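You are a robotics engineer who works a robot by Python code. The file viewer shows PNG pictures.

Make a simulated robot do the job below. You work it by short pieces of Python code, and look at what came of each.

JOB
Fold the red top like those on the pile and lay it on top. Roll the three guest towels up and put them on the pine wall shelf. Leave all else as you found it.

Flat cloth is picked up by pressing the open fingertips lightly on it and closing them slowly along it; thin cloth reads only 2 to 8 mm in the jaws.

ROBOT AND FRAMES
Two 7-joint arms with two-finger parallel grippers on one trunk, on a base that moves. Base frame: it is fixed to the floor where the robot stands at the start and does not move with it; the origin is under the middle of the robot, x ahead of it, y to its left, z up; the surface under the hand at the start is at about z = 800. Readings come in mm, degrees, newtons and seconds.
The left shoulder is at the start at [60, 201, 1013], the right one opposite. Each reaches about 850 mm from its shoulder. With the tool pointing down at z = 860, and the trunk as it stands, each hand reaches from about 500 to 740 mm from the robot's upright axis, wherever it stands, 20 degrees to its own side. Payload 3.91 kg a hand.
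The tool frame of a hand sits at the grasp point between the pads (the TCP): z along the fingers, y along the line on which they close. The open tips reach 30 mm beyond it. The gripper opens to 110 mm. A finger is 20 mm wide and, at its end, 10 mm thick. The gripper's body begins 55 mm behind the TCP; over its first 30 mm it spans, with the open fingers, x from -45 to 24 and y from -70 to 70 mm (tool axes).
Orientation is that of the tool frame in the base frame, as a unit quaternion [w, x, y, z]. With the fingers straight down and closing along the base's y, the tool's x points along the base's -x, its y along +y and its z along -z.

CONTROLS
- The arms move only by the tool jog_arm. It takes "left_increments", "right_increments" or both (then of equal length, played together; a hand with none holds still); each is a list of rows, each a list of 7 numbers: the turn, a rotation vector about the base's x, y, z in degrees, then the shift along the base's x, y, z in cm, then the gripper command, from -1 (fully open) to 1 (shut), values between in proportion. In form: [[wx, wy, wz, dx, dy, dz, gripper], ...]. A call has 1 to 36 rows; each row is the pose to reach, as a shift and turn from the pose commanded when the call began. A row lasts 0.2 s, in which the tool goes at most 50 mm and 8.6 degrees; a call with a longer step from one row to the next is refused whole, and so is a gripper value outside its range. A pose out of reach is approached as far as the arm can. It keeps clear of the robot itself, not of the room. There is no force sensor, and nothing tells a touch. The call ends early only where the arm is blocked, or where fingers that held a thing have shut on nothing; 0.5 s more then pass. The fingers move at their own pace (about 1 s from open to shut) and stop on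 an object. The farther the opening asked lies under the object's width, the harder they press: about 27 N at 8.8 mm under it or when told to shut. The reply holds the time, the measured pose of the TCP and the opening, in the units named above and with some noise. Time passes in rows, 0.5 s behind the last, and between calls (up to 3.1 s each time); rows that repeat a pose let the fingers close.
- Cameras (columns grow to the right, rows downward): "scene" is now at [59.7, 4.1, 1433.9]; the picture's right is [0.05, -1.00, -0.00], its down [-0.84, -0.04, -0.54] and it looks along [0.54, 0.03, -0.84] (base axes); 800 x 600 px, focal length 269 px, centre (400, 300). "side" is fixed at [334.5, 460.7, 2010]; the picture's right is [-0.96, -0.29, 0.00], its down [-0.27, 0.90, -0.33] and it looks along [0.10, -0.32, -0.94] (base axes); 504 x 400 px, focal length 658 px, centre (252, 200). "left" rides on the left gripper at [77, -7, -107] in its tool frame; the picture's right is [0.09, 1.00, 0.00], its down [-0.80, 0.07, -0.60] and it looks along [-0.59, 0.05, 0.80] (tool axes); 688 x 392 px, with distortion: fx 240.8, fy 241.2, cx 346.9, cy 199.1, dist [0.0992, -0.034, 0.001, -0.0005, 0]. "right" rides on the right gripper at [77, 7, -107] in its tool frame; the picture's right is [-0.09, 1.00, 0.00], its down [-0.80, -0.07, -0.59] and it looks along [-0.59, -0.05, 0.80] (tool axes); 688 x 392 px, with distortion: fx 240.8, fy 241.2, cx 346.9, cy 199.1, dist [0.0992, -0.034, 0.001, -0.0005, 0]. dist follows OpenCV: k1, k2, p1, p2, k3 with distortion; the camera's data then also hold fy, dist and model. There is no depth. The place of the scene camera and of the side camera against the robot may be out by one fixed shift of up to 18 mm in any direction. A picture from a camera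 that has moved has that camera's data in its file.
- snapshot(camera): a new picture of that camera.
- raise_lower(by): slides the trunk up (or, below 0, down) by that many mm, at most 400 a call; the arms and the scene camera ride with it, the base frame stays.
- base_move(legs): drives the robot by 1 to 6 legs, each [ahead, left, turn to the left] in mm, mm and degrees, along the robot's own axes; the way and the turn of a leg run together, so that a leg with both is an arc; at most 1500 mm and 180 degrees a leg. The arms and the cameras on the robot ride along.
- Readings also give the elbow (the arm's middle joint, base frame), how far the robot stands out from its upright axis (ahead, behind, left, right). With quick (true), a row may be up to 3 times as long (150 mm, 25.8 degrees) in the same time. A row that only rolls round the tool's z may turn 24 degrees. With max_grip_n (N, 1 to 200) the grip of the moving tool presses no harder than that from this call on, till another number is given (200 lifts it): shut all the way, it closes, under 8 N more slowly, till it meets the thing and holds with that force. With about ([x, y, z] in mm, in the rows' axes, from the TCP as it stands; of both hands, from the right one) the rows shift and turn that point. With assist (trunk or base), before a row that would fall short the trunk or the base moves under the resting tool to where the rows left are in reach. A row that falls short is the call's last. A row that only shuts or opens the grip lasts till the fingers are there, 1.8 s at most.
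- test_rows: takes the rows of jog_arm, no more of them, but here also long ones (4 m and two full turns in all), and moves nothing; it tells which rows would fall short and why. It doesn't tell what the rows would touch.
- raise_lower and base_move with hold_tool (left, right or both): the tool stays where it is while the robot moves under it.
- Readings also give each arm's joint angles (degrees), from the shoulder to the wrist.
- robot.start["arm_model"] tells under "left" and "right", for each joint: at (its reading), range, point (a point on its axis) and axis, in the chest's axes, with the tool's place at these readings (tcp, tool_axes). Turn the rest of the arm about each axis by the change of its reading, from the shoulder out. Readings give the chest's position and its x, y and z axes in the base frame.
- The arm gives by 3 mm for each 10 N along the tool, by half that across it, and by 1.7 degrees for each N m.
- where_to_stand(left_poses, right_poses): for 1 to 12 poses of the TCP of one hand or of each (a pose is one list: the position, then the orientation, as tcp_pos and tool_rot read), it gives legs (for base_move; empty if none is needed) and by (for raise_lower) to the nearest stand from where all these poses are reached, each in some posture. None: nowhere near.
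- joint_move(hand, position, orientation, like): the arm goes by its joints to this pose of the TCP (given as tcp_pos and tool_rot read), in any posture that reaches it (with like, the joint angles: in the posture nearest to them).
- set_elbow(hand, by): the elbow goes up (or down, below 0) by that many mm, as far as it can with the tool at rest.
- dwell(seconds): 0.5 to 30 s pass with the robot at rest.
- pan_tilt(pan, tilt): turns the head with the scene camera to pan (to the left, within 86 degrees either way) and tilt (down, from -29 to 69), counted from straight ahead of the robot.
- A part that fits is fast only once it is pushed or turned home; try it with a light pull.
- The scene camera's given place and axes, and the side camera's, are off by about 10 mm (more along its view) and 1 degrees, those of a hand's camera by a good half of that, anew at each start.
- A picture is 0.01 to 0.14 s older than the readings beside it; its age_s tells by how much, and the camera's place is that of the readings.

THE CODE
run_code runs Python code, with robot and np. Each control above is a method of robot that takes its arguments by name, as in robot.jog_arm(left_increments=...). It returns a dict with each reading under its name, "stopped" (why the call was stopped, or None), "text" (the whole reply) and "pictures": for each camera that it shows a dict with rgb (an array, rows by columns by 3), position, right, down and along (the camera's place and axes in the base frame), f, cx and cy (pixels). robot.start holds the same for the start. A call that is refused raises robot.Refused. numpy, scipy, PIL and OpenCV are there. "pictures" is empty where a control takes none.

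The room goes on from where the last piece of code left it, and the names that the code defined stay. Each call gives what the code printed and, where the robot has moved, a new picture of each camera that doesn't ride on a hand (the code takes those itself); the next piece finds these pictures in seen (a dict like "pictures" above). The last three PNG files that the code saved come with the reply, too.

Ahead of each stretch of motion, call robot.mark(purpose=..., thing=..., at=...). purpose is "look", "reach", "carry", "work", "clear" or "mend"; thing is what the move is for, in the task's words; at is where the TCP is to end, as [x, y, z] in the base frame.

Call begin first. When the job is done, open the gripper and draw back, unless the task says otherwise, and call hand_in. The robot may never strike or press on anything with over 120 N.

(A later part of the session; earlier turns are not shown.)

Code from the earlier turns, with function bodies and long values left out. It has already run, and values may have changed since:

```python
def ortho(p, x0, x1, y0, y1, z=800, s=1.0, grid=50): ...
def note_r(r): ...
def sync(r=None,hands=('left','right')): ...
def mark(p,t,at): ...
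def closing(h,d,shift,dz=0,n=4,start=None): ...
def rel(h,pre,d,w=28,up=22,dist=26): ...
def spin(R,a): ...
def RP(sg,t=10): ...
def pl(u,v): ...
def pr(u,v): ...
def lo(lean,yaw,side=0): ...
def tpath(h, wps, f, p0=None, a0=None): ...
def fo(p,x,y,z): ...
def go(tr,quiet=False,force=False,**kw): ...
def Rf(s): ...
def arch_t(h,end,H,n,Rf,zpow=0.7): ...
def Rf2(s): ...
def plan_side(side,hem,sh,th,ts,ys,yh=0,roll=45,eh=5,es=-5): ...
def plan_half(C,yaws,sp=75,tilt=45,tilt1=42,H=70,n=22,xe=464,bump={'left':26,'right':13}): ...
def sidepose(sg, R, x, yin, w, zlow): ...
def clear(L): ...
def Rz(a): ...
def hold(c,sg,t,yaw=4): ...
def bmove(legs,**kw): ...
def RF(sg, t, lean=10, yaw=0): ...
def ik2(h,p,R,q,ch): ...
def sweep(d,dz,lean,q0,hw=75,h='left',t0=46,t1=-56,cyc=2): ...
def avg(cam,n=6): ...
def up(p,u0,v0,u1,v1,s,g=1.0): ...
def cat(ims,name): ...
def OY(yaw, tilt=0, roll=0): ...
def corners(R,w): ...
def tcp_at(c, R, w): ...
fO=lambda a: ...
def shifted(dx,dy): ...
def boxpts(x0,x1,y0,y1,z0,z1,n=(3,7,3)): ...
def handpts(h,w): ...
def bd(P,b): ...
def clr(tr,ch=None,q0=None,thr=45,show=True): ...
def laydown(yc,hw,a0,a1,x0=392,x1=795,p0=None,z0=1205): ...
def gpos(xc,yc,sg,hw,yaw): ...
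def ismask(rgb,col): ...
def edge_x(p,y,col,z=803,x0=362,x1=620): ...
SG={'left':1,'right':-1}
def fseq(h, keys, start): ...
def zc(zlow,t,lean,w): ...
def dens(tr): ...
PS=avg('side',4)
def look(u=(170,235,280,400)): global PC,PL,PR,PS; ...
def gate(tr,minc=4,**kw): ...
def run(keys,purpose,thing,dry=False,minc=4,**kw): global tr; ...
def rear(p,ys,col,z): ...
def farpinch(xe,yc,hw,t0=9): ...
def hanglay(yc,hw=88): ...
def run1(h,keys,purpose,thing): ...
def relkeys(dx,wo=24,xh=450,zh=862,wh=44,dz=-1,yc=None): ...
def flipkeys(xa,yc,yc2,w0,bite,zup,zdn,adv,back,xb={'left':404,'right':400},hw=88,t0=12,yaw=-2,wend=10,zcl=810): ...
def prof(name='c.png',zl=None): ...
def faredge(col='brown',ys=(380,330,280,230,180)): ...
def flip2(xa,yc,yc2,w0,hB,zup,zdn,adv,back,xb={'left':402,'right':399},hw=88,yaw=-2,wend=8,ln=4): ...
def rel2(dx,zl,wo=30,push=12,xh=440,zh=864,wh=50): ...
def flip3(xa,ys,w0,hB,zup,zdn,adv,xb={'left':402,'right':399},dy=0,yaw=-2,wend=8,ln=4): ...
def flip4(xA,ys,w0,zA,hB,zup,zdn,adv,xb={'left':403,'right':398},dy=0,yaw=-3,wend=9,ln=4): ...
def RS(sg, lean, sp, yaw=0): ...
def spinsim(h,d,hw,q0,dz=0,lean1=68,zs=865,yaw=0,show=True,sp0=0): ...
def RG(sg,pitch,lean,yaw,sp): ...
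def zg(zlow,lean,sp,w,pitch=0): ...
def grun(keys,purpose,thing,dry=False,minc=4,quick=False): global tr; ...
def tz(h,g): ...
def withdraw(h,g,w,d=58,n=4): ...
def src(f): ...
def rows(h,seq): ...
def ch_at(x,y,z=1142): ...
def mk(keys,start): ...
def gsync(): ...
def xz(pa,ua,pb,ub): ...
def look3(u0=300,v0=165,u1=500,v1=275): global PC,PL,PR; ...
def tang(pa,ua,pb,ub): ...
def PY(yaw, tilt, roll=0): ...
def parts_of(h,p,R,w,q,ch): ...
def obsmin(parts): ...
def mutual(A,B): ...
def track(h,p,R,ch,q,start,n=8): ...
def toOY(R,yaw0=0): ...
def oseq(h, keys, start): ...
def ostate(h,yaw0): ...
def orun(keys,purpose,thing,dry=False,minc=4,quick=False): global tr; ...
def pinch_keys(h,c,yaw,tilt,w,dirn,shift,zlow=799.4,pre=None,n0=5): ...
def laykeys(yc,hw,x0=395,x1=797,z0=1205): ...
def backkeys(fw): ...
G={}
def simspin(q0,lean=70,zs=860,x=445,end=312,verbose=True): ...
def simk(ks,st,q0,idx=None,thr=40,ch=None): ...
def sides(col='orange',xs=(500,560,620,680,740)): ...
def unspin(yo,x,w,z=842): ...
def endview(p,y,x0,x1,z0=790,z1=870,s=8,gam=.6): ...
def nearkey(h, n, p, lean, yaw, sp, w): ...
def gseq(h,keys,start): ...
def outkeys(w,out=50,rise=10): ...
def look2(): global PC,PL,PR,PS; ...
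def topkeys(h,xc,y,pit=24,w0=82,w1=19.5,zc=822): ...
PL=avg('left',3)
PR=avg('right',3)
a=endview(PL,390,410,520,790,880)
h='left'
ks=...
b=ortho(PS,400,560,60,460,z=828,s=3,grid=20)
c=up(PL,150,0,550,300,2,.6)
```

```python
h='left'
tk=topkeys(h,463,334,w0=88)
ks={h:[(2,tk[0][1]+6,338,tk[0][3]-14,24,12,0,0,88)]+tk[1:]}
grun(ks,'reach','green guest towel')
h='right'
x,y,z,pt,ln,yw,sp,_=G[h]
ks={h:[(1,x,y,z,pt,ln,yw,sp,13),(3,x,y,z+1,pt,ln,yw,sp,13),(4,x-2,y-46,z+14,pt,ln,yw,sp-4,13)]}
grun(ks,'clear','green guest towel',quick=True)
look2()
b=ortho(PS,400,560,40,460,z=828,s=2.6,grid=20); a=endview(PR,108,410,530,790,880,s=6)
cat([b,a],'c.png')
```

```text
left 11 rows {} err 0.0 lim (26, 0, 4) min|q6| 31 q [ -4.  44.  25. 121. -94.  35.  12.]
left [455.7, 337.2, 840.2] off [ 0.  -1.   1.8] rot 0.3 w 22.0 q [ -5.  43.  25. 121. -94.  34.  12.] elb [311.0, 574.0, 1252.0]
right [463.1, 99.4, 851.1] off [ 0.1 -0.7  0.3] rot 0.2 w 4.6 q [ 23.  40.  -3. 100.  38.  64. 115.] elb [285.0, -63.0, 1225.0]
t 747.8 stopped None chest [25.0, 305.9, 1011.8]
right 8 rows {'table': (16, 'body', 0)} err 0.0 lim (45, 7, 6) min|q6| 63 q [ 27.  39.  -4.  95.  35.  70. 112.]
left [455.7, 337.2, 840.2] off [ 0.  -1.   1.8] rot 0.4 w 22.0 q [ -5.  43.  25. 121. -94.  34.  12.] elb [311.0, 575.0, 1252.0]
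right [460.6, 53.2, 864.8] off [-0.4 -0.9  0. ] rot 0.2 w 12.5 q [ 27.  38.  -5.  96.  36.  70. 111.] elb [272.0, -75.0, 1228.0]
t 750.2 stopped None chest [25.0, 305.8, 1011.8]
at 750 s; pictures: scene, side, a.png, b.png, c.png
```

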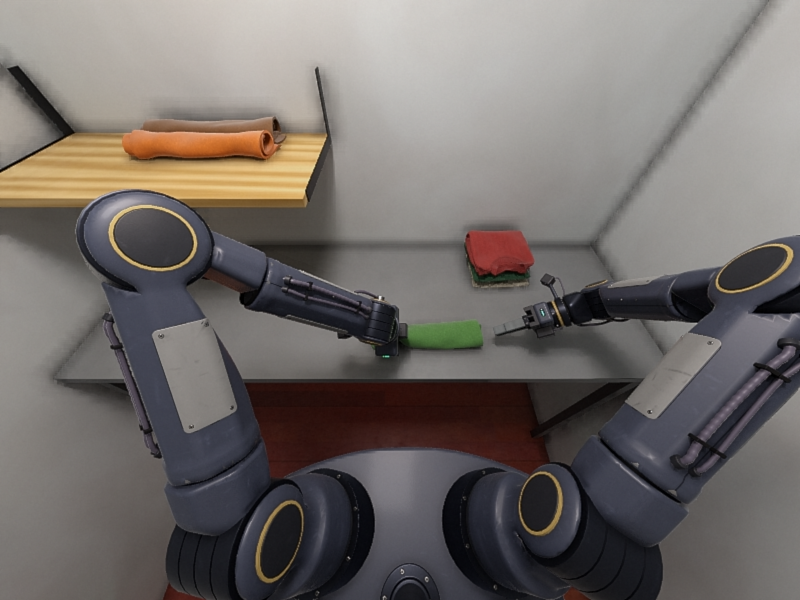

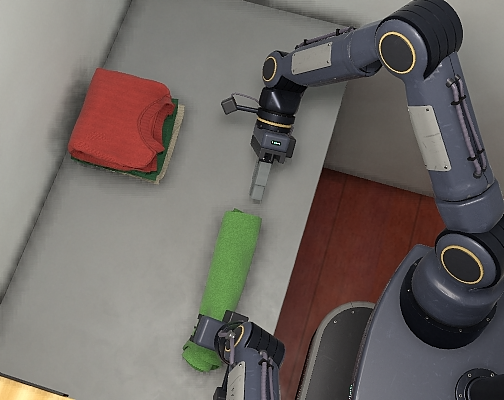

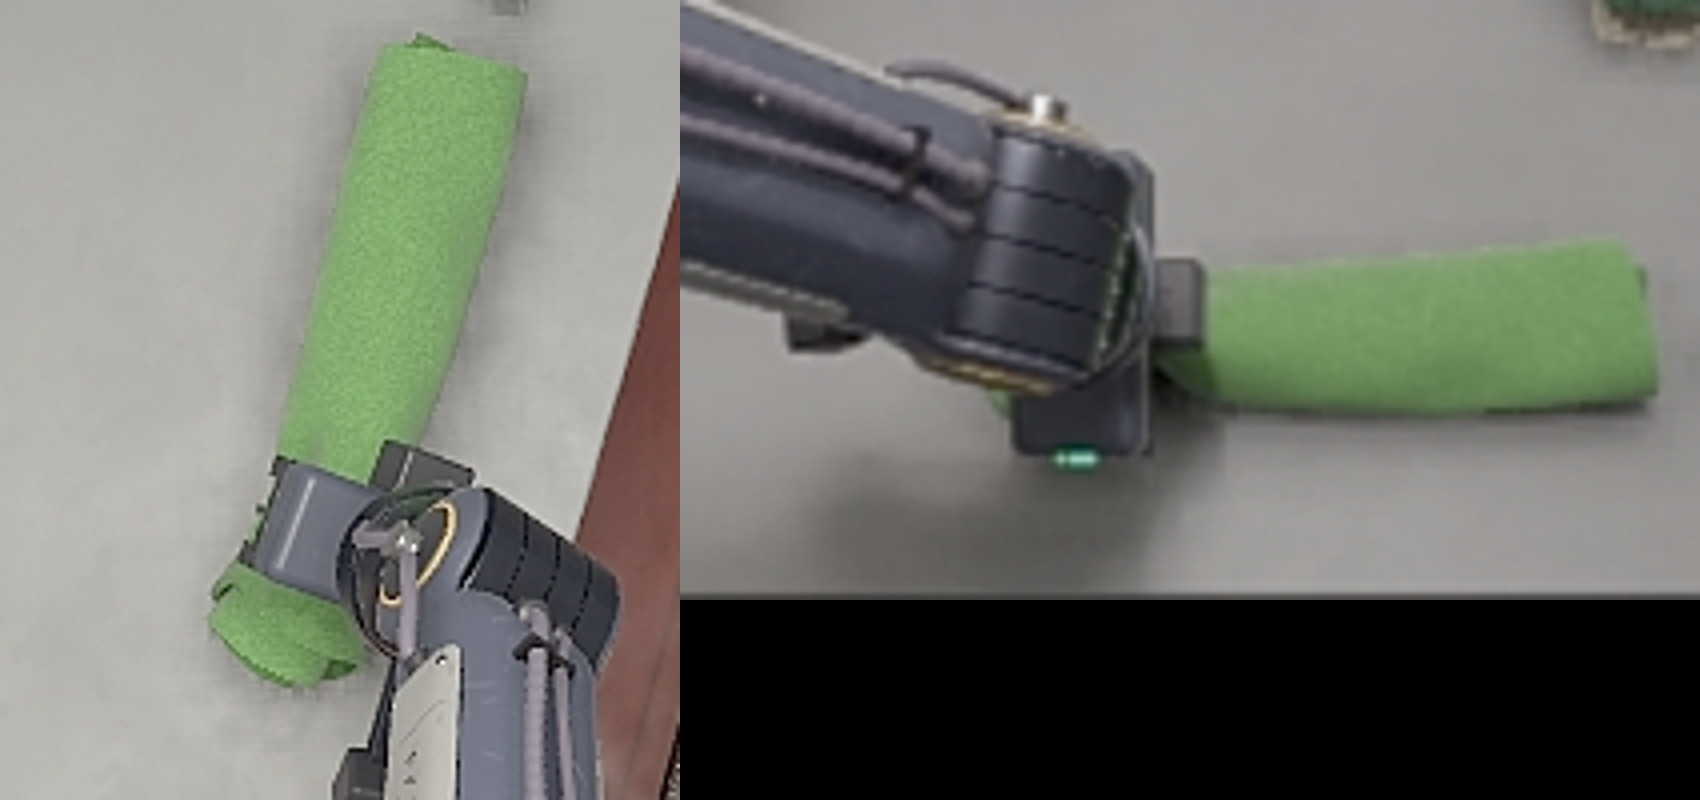

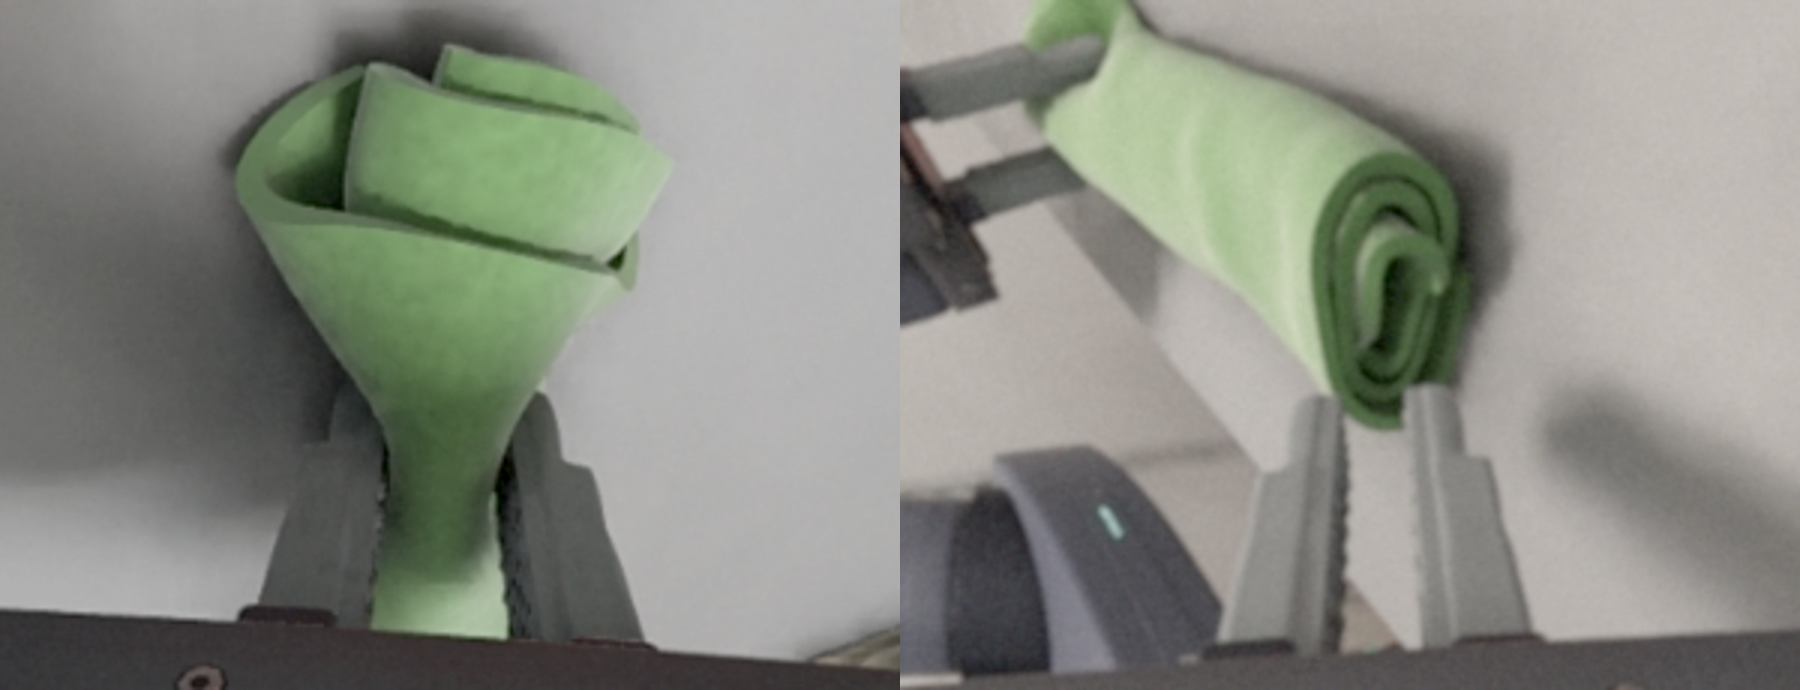

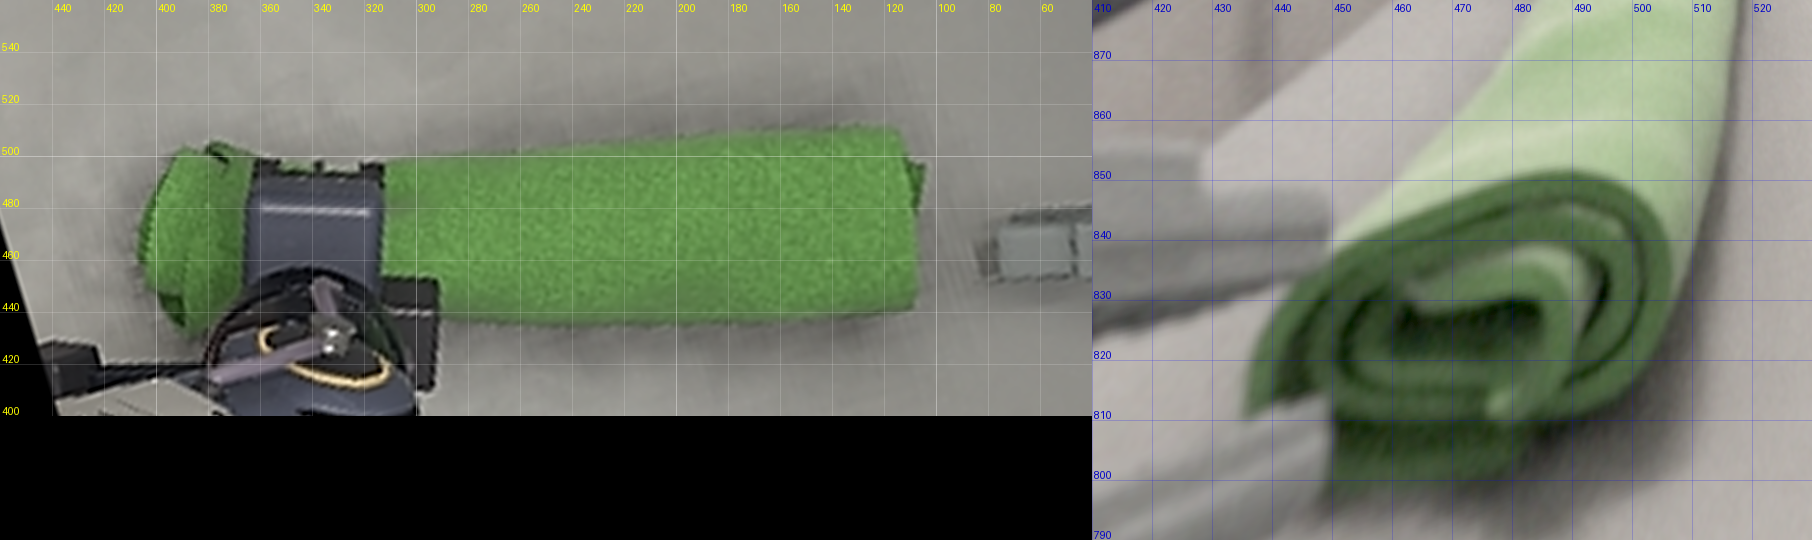

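```python
h='right'
tk=topkeys(h,469,177,w0=88)
ks={h:[(3,458,74,866,0,56,-2,215,24),(9,450,105,892,4,48,-2,70,58)]+tk}
grun(ks,'reach','green guest towel',quick=True)
look2(); print(G)
```

```text
right 26 rows {} err 0.0 lim (22, 16, 4) min|q6| 14 q [ -8.  32.  -0. 126. -91.  14.   1.]
left [455.8, 337.3, 839.8] off [ 0.1 -0.9  1.4] rot 0.3 w 22.0 q [ -5.  43.  25. 121. -94.  34.  13.] elb [312.0, 574.0, 1251.0]
right [461.8, 172.8, 840.8] off [ 0.1 -0.   2.4] rot 0.4 w 24.7 q [-12.  32.  -5. 126. -91.  11.   1.] elb [257.0, 41.0, 1296.0]
t 756.0 stopped None chest [24.5, 306.4, 1012.5]
{'left': [np.float64(467.76954690645823), np.float64(334.0), np.float64(811.2874222532337), np.float64(24.0), np.float64(8.0), np.float64(0.0), np.float64(0.0), np.float64(19.5)], 'right': [np.float64(473.76954690645823), np.float64(177.0), np.float64(811.2874222532337), np.float64(24.0), np.float64(8.0), np.float64(0.0), np.float64(0.0), np.float64(19.5)]}
at 756 s; pictures: scene, side, a.png, b.png
```

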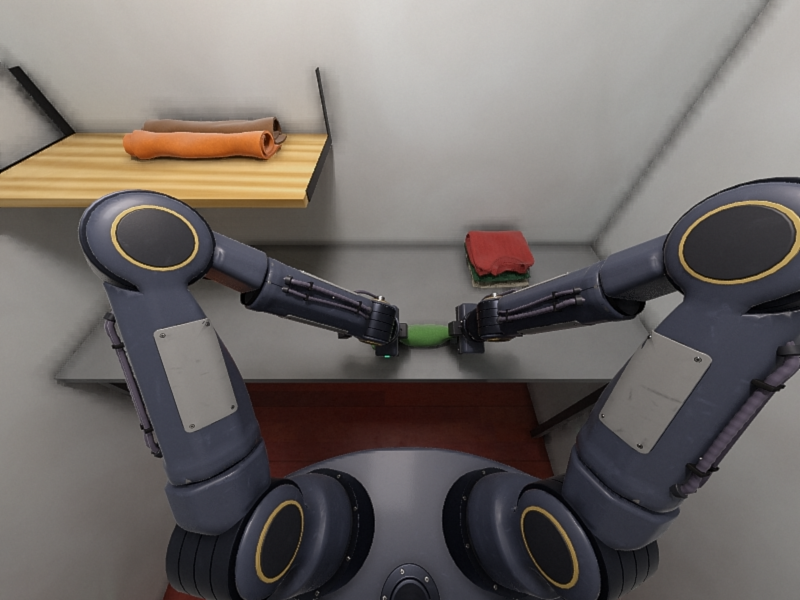

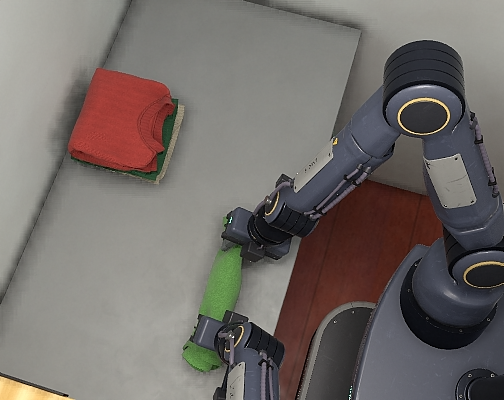

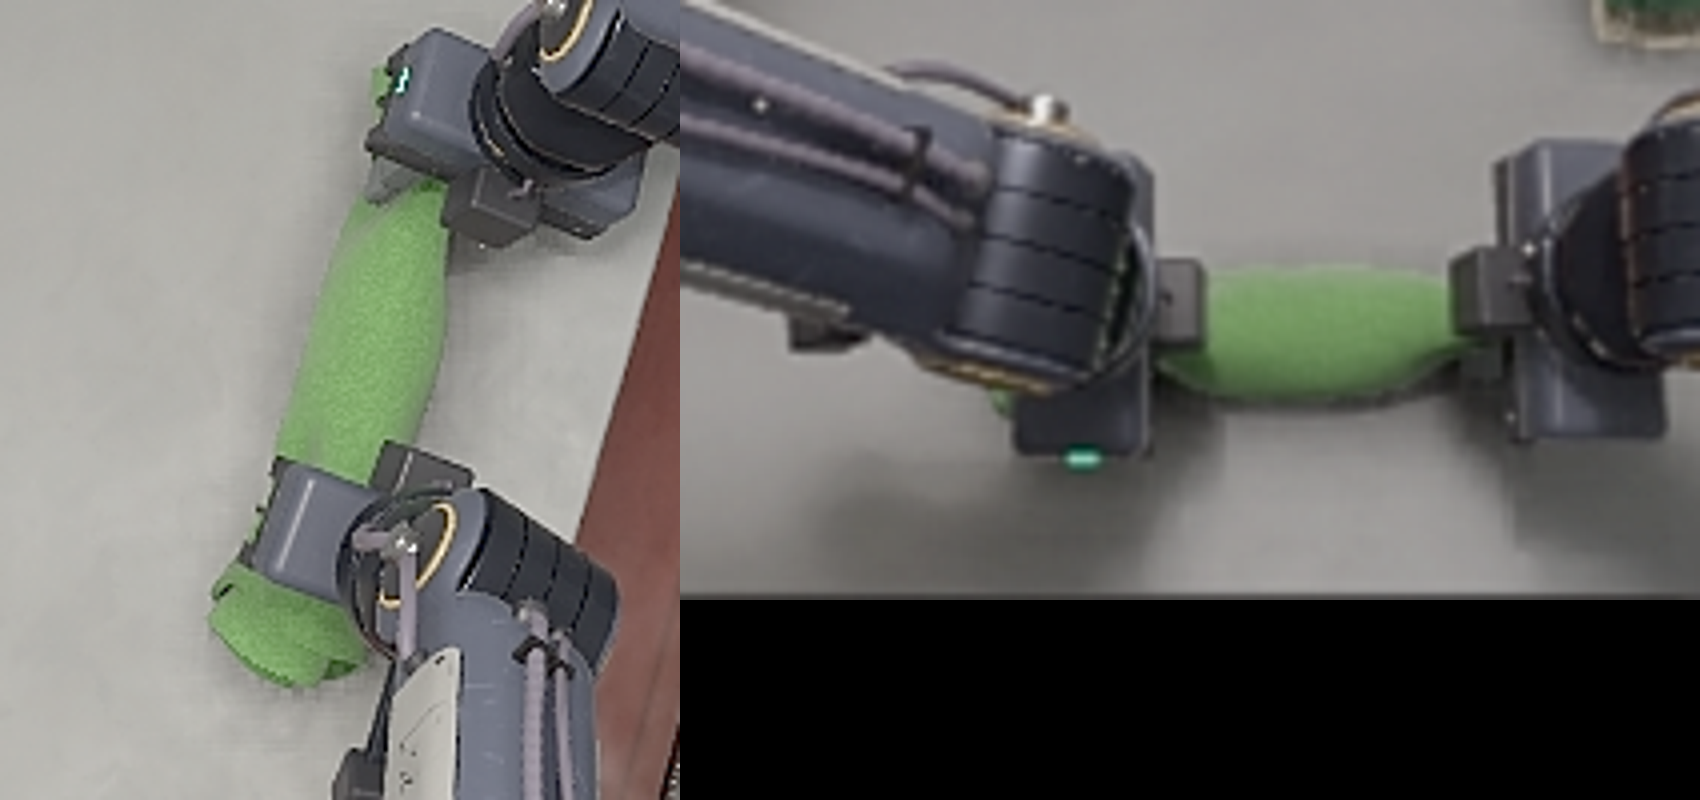

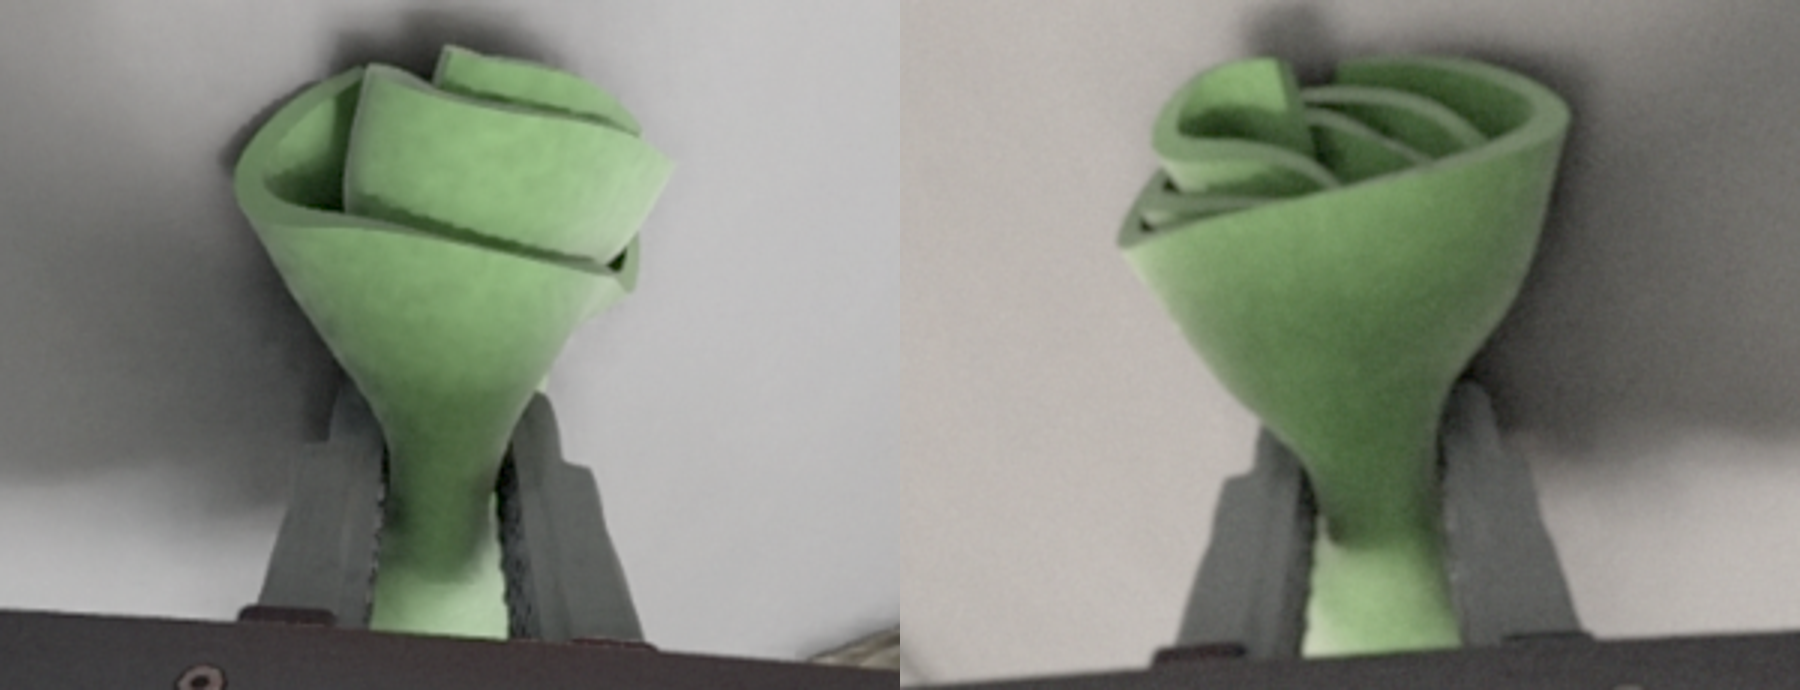

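```python
yc=349
ks={h:[(3,G[h][0]-4,G[h][1]+10,G[h][2]+70,24,8,0,0,18.5),(7,440,yc+78.5*SG[h],1105,34,8,0,0,18.5)] for h in SG}
grun(ks,'carry','green guest towel')
mark('carry','green guest towel',[440,349,1235])
note_r(robot.raise_lower(by=130)); sync(); gsync(); print(G)
PS=avg('side',2); PC=avg('scene',2); PL=avg('left',2); PR=avg('right',2)
cat([up(PL,200,0,500,260,3,.6),up(PR,190,0,490,260,3,.6)],'b.png')
```

```text
left 10 rows {} err 0.0 lim (32, 1, 4) min|q6| 35 q [ 12.  -7.  40. 111. -25.  51. -58.]
right 10 rows {} err 0.0 lim (27, 0, 4) min|q6| 16 q [-15.   5.  31. 107. -40.  57. -33.]
mutual (48, 'plug', 'plug', 9)
left [423.1, 430.9, 1130.4] off [-0.3 -0.8  0.8] rot 0.3 w 21.3 q [ 12.  -7.  40. 111. -24.  51. -58.] elb [40.0, 614.0, 1331.0]
right [423.6, 266.8, 1130.3] off [0.2 0.5 0.7] rot 0.1 w 24.3 q [-17.   5.  29. 107. -40.  57. -34.] elb [112.0, -2.0, 1332.0]
t 758.7 stopped None chest [24.2, 306.6, 1012.4]
{'left': [np.float64(440.0228011413968), np.float64(427.0720125817605), np.float64(1235.0868611387173), np.float64(34.0), np.float64(8.0), np.float64(0.0), np.float64(0.0), np.float64(18.5)], 'right': [np.float64(440.26221292232316), np.float64(270.80518886333755), np.float64(1234.6421515590007), np.float64(34.0), np.float64(8.0), np.float64(0.0), np.float64(0.0), np.float64(18.5)]}
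at 761 s; pictures: scene, side, b.png
```

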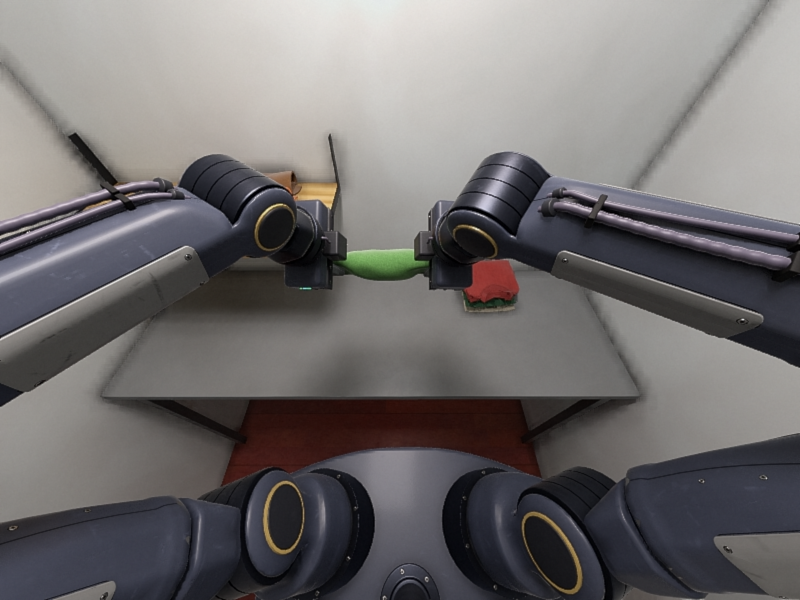

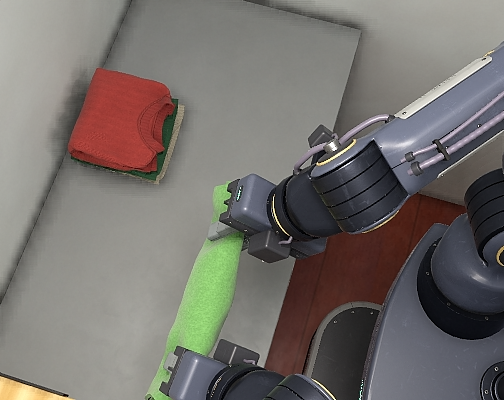

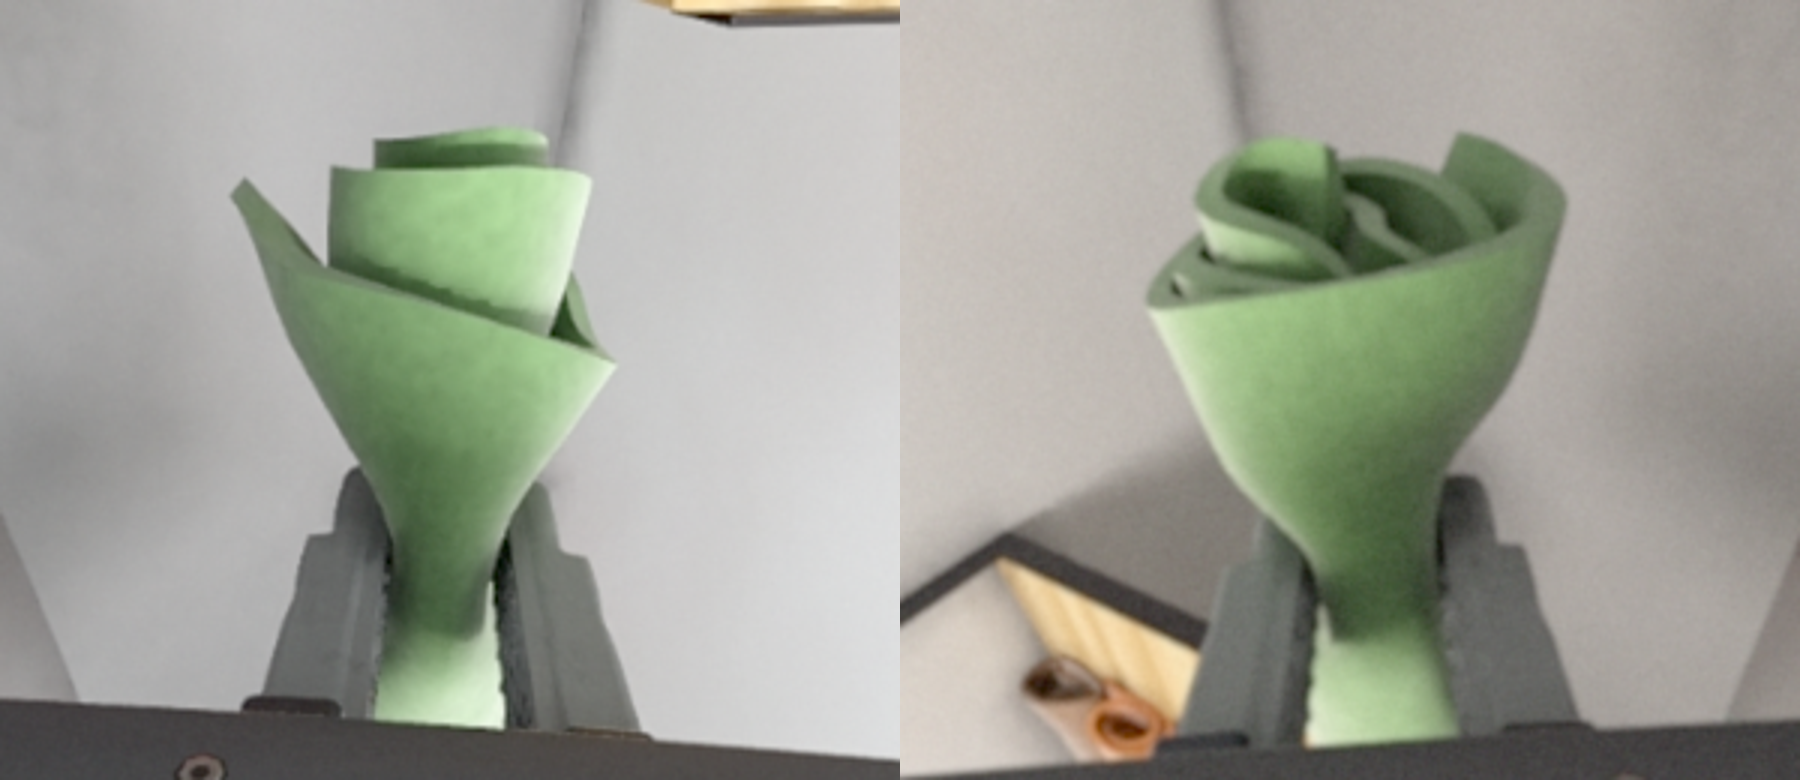

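```python
mark('carry','green guest towel',[455,757,1235])
bmove([[15,408,0]]); gsync(); print(G)
look3(300,165,500,285)
```

```text
left [435.9, 840.2, 1260.5] off [0. 0. 0.] rot 0.0 w 21.3 q [ 15.  -8.  43. 111. -24.  51. -59.] elb [49.0, 1020.0, 1461.0]
right [436.7, 675.5, 1259.8] off [0. 0. 0.] rot 0.0 w 24.3 q [-16.   5.  30. 107. -40.  57. -34.] elb [126.0, 406.0, 1461.0]
t 763.7 stopped None chest [37.1, 714.2, 1141.9]
[38.8, 713.9, 0.5] [440.0, 290.0, 380.0, 380.0]
{'left': [np.float64(452.5294977192691), np.float64(835.996536008751), np.float64(1235.887184312251), np.float64(34.0), np.float64(8.0), np.float64(0.0), np.float64(0.0), np.float64(18.5)], 'right': [np.float64(453.2504739151575), np.float64(679.8097766385939), np.float64(1235.1523299578007), np.float64(34.0), np.float64(8.0), np.float64(0.0), np.float64(0.0), np.float64(18.5)]}
at 764 s; pictures: scene, side, a.png, b.png
```

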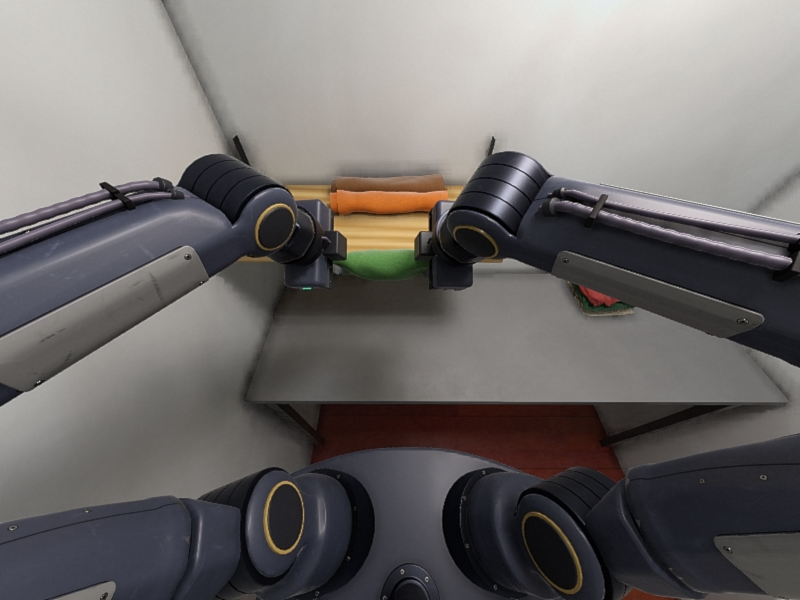

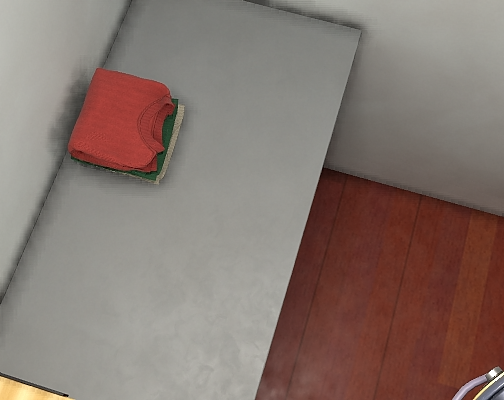

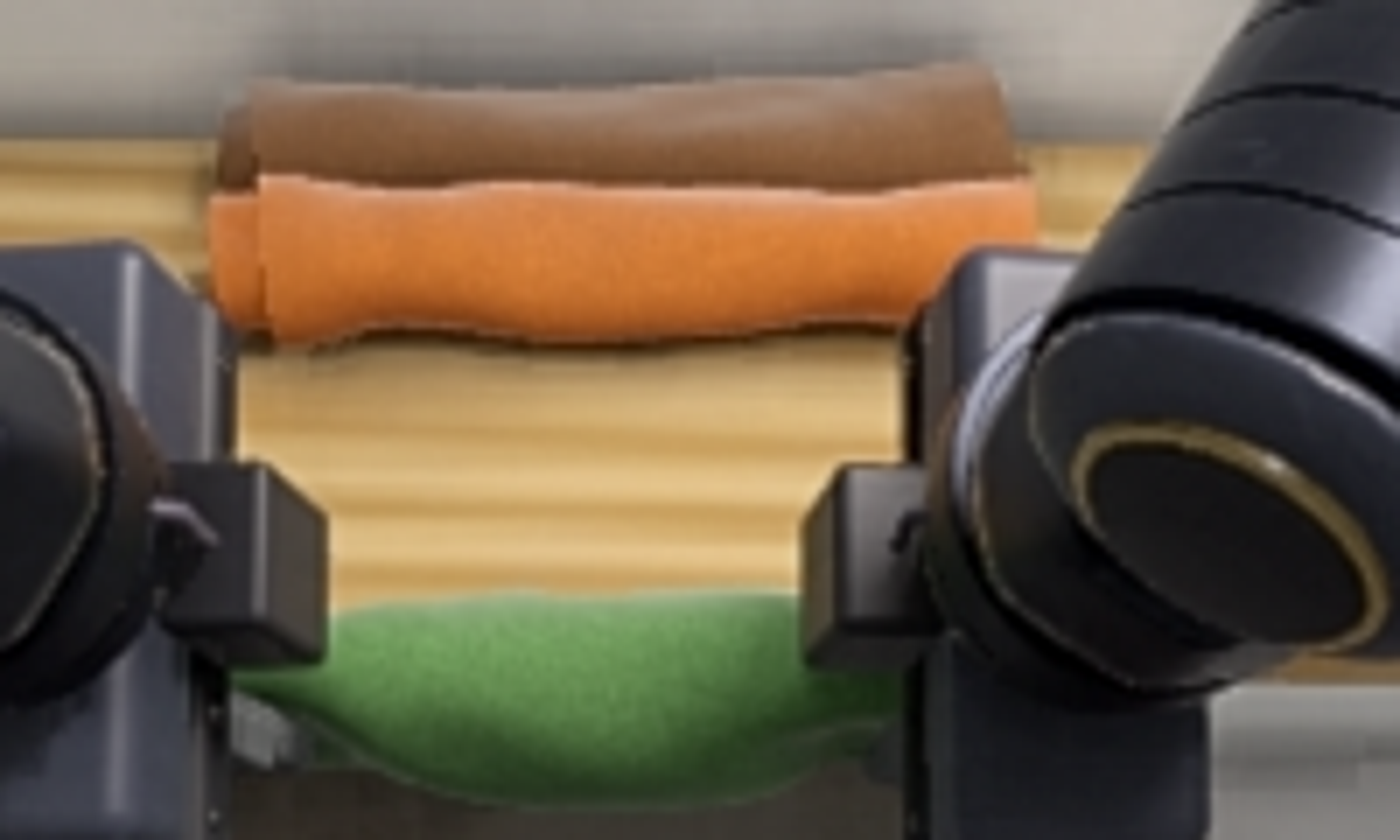

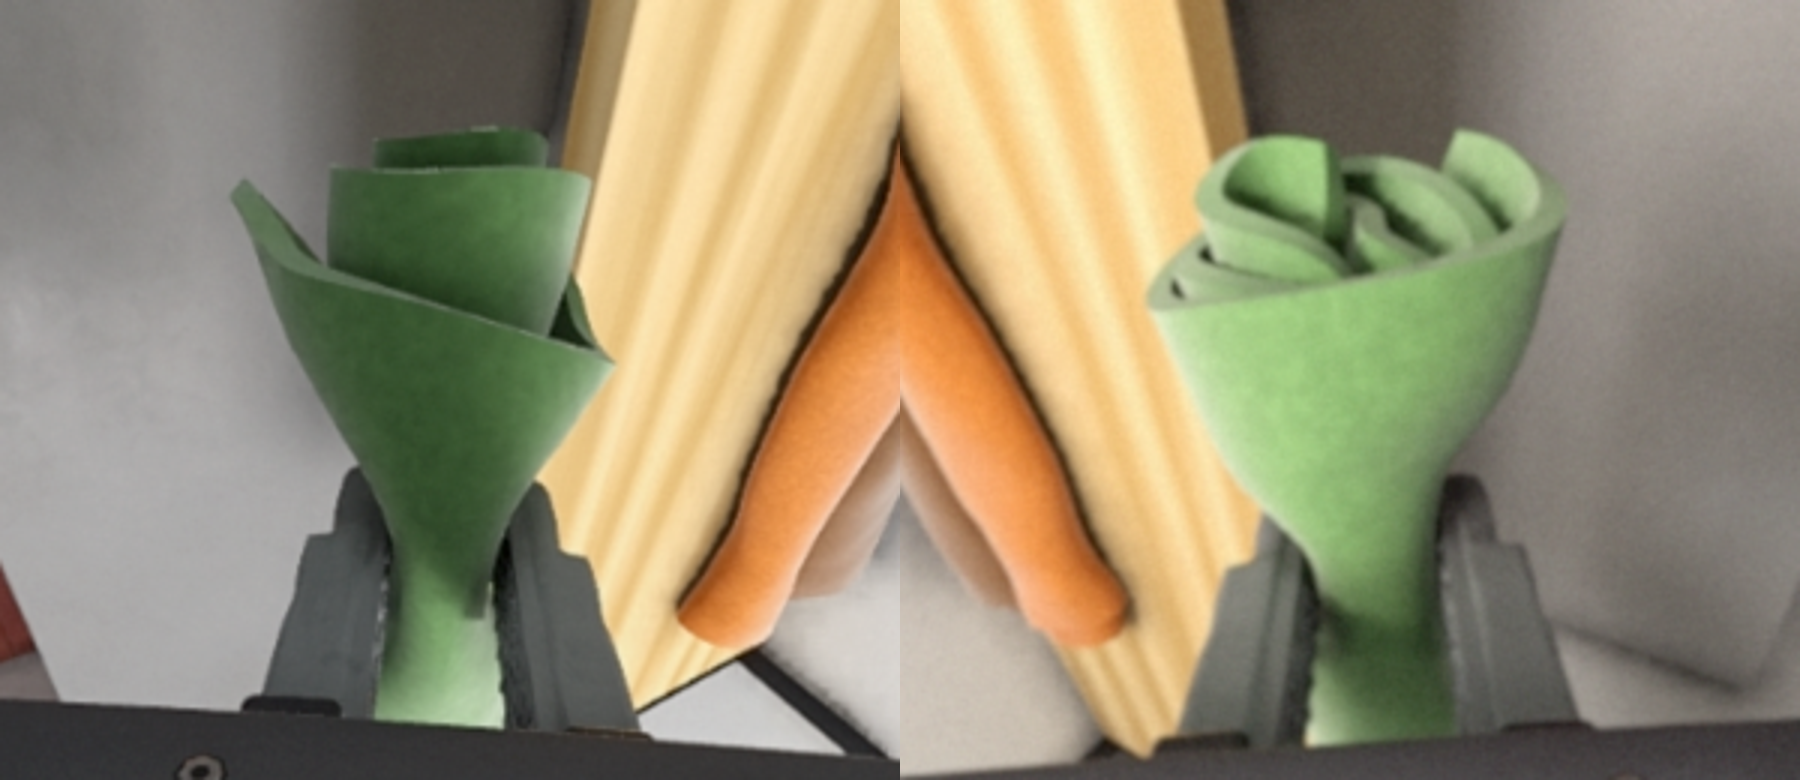

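```python
yc=757
ks={h:[(6,635,yc+78.5*SG[h],1228,34,8,0,0,18.5),(3,686,yc+78.5*SG[h],1201,34,8,0,0,18.5),(4,668,yc+78.5*SG[h],1171,32,8,0,0,18.5)] for h in SG}
grun(ks,'carry','green guest towel',minc=1)
look3(300,165,500,285)
```

```text
left 13 rows {'shelf': (24, 'fing', 12)} err 0.0 lim (46, 0, 4) min|q6| 52 q [  7.  34.  36.  78. -49.  54. -56.]
right 13 rows {'shelf': (24, 'fing', 12)} err 0.0 lim (50, 0, 4) min|q6| 53 q [-10.  37.  23.  74. -47.  53. -49.]
mutual (47, 'plug', 'plug', 0)
left [651.6, 840.4, 1198.0] off [-0.7  0.7  1.8] rot 0.9 w 21.7 q [  9.  34.  39.  79. -52.  54. -54.] elb [280.0, 1041.0, 1396.0]
right [652.3, 675.3, 1198.5] off [0.  1.  2.3] rot 0.4 w 24.7 q [-11.  37.  22.  75. -46.  52. -48.] elb [296.0, 458.0, 1411.0]
t 766.7 stopped None chest [38.1, 714.9, 1142.4]
at 767 s; pictures: scene, side, a.png, b.png
```

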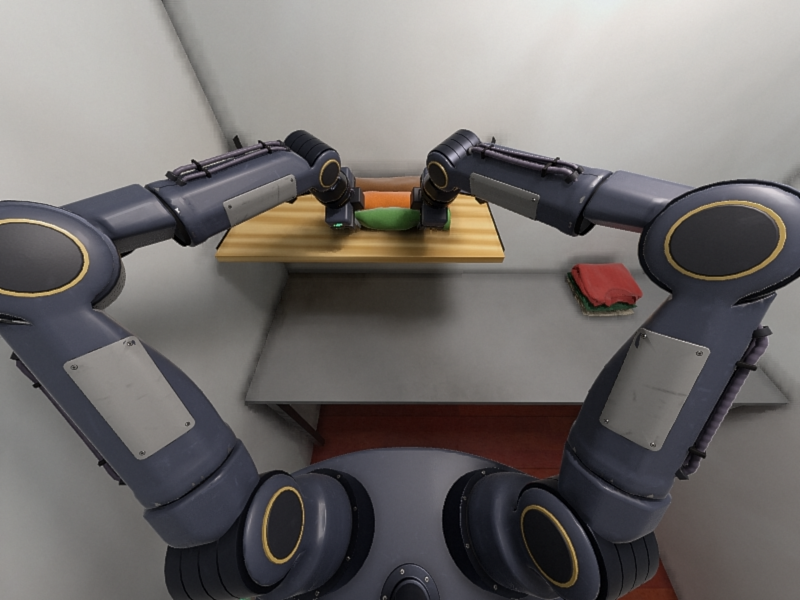

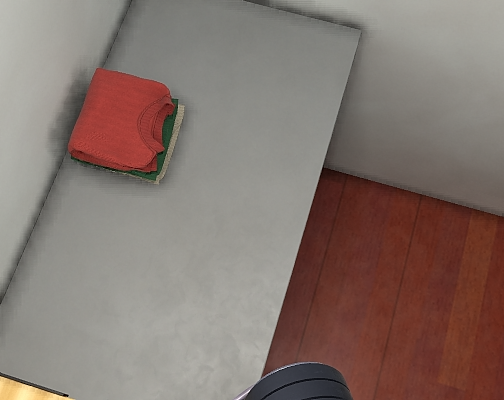

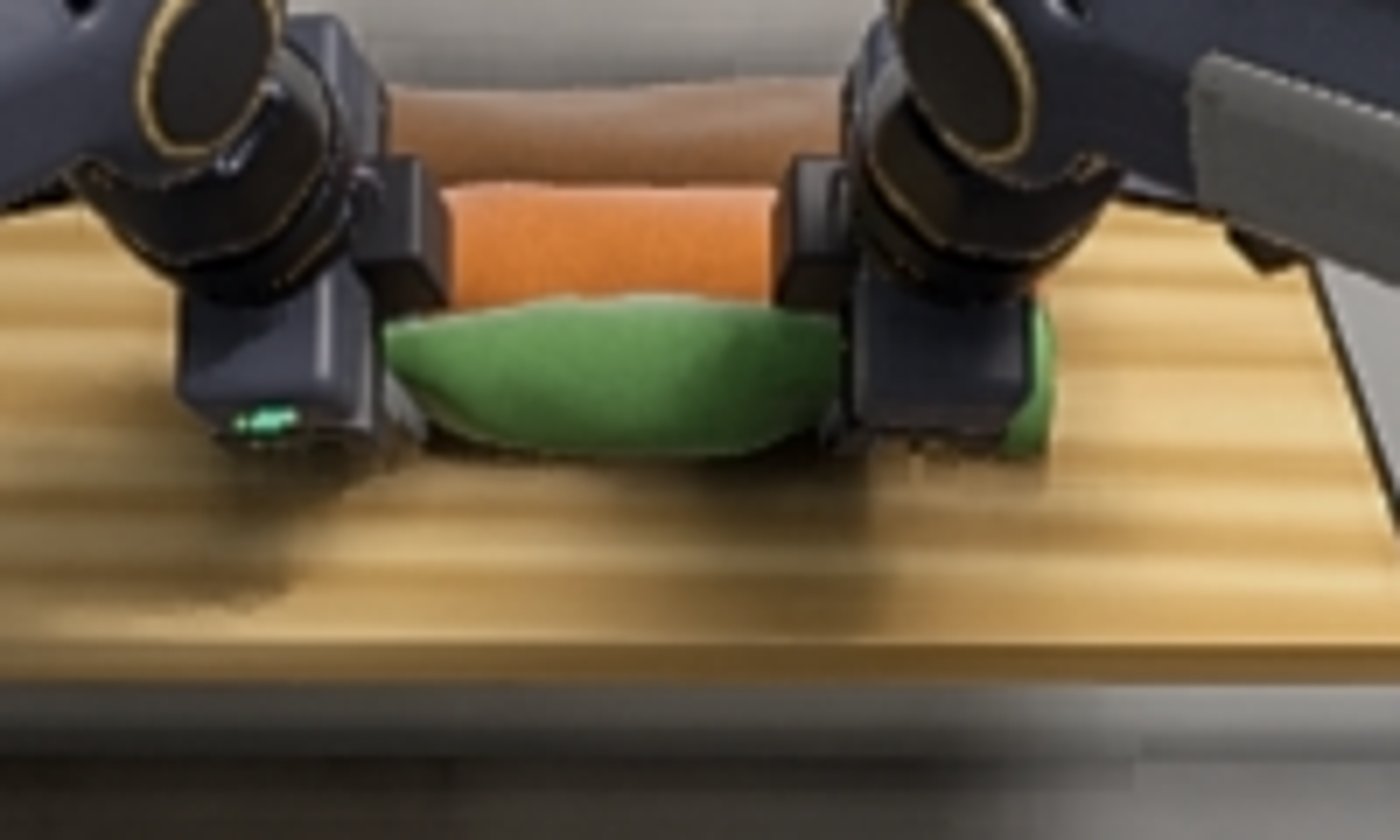

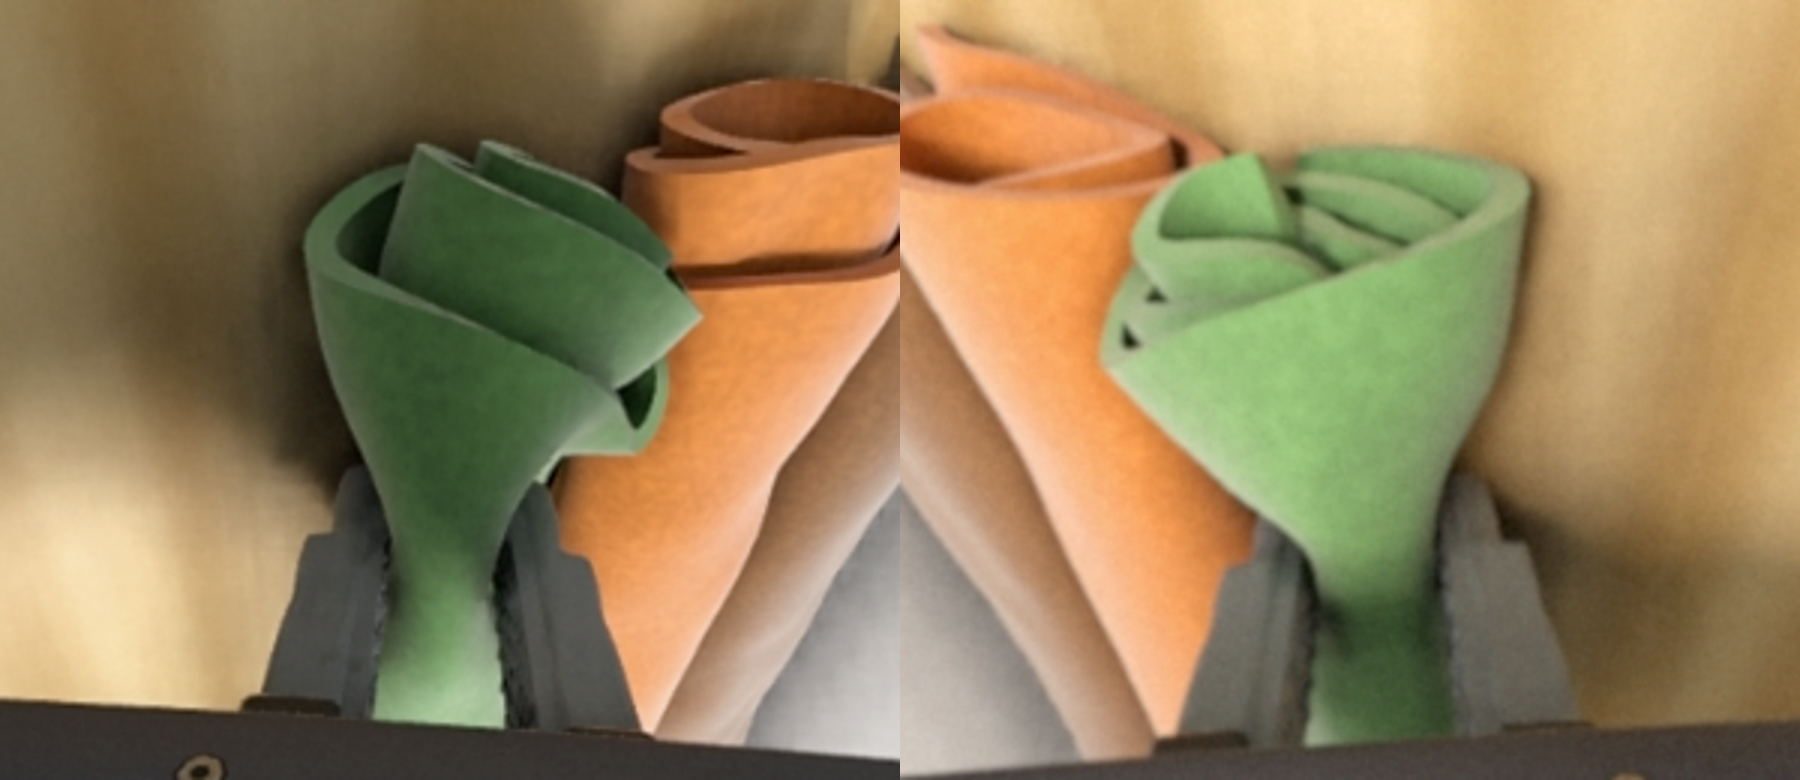

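```python
ks={h:[(4,660,yc+78.5*SG[h],1182,28,8,0,0,64),(1,659,yc+78.5*SG[h],1184,28,8,0,0,66),(4,634,yc+82*SG[h],1255,28,8,0,0,72)] for h in SG}
grun(ks,'clear','green guest towel',minc=1)
look3(300,150,500,285)
cat([up(PL,100,0,600,330,2,.8),up(PR,90,0,590,330,2,.8)],'b.png')
```

```text
left 9 rows {'shelf': (26, 'fing', 0)} err 0.0 lim (44, 8, 6) min|q6| 57 q [  6.  30.  42.  69. -44.  71. -60.]
right 9 rows {'shelf': (26, 'fing', 0)} err 0.0 lim (46, 8, 6) min|q6| 55 q [-13.  33.  26.  65. -40.  69. -54.]
mutual (48, 'plug', 'plug', 4)
left [619.8, 843.5, 1281.1] off [-0.3  0.3 -0.1] rot 0.2 w 71.8 q [  5.  29.  42.  69. -44.  71. -60.] elb [259.0, 1033.0, 1414.0]
right [619.8, 671.5, 1281.2] off [-0.3  0.7 -0. ] rot 0.1 w 72.2 q [-14.  32.  25.  66. -40.  70. -54.] elb [274.0, 457.0, 1425.0]
t 769.0 stopped None chest [38.2, 714.9, 1142.2]
at 769 s; pictures: scene, side, a.png, b.png
```

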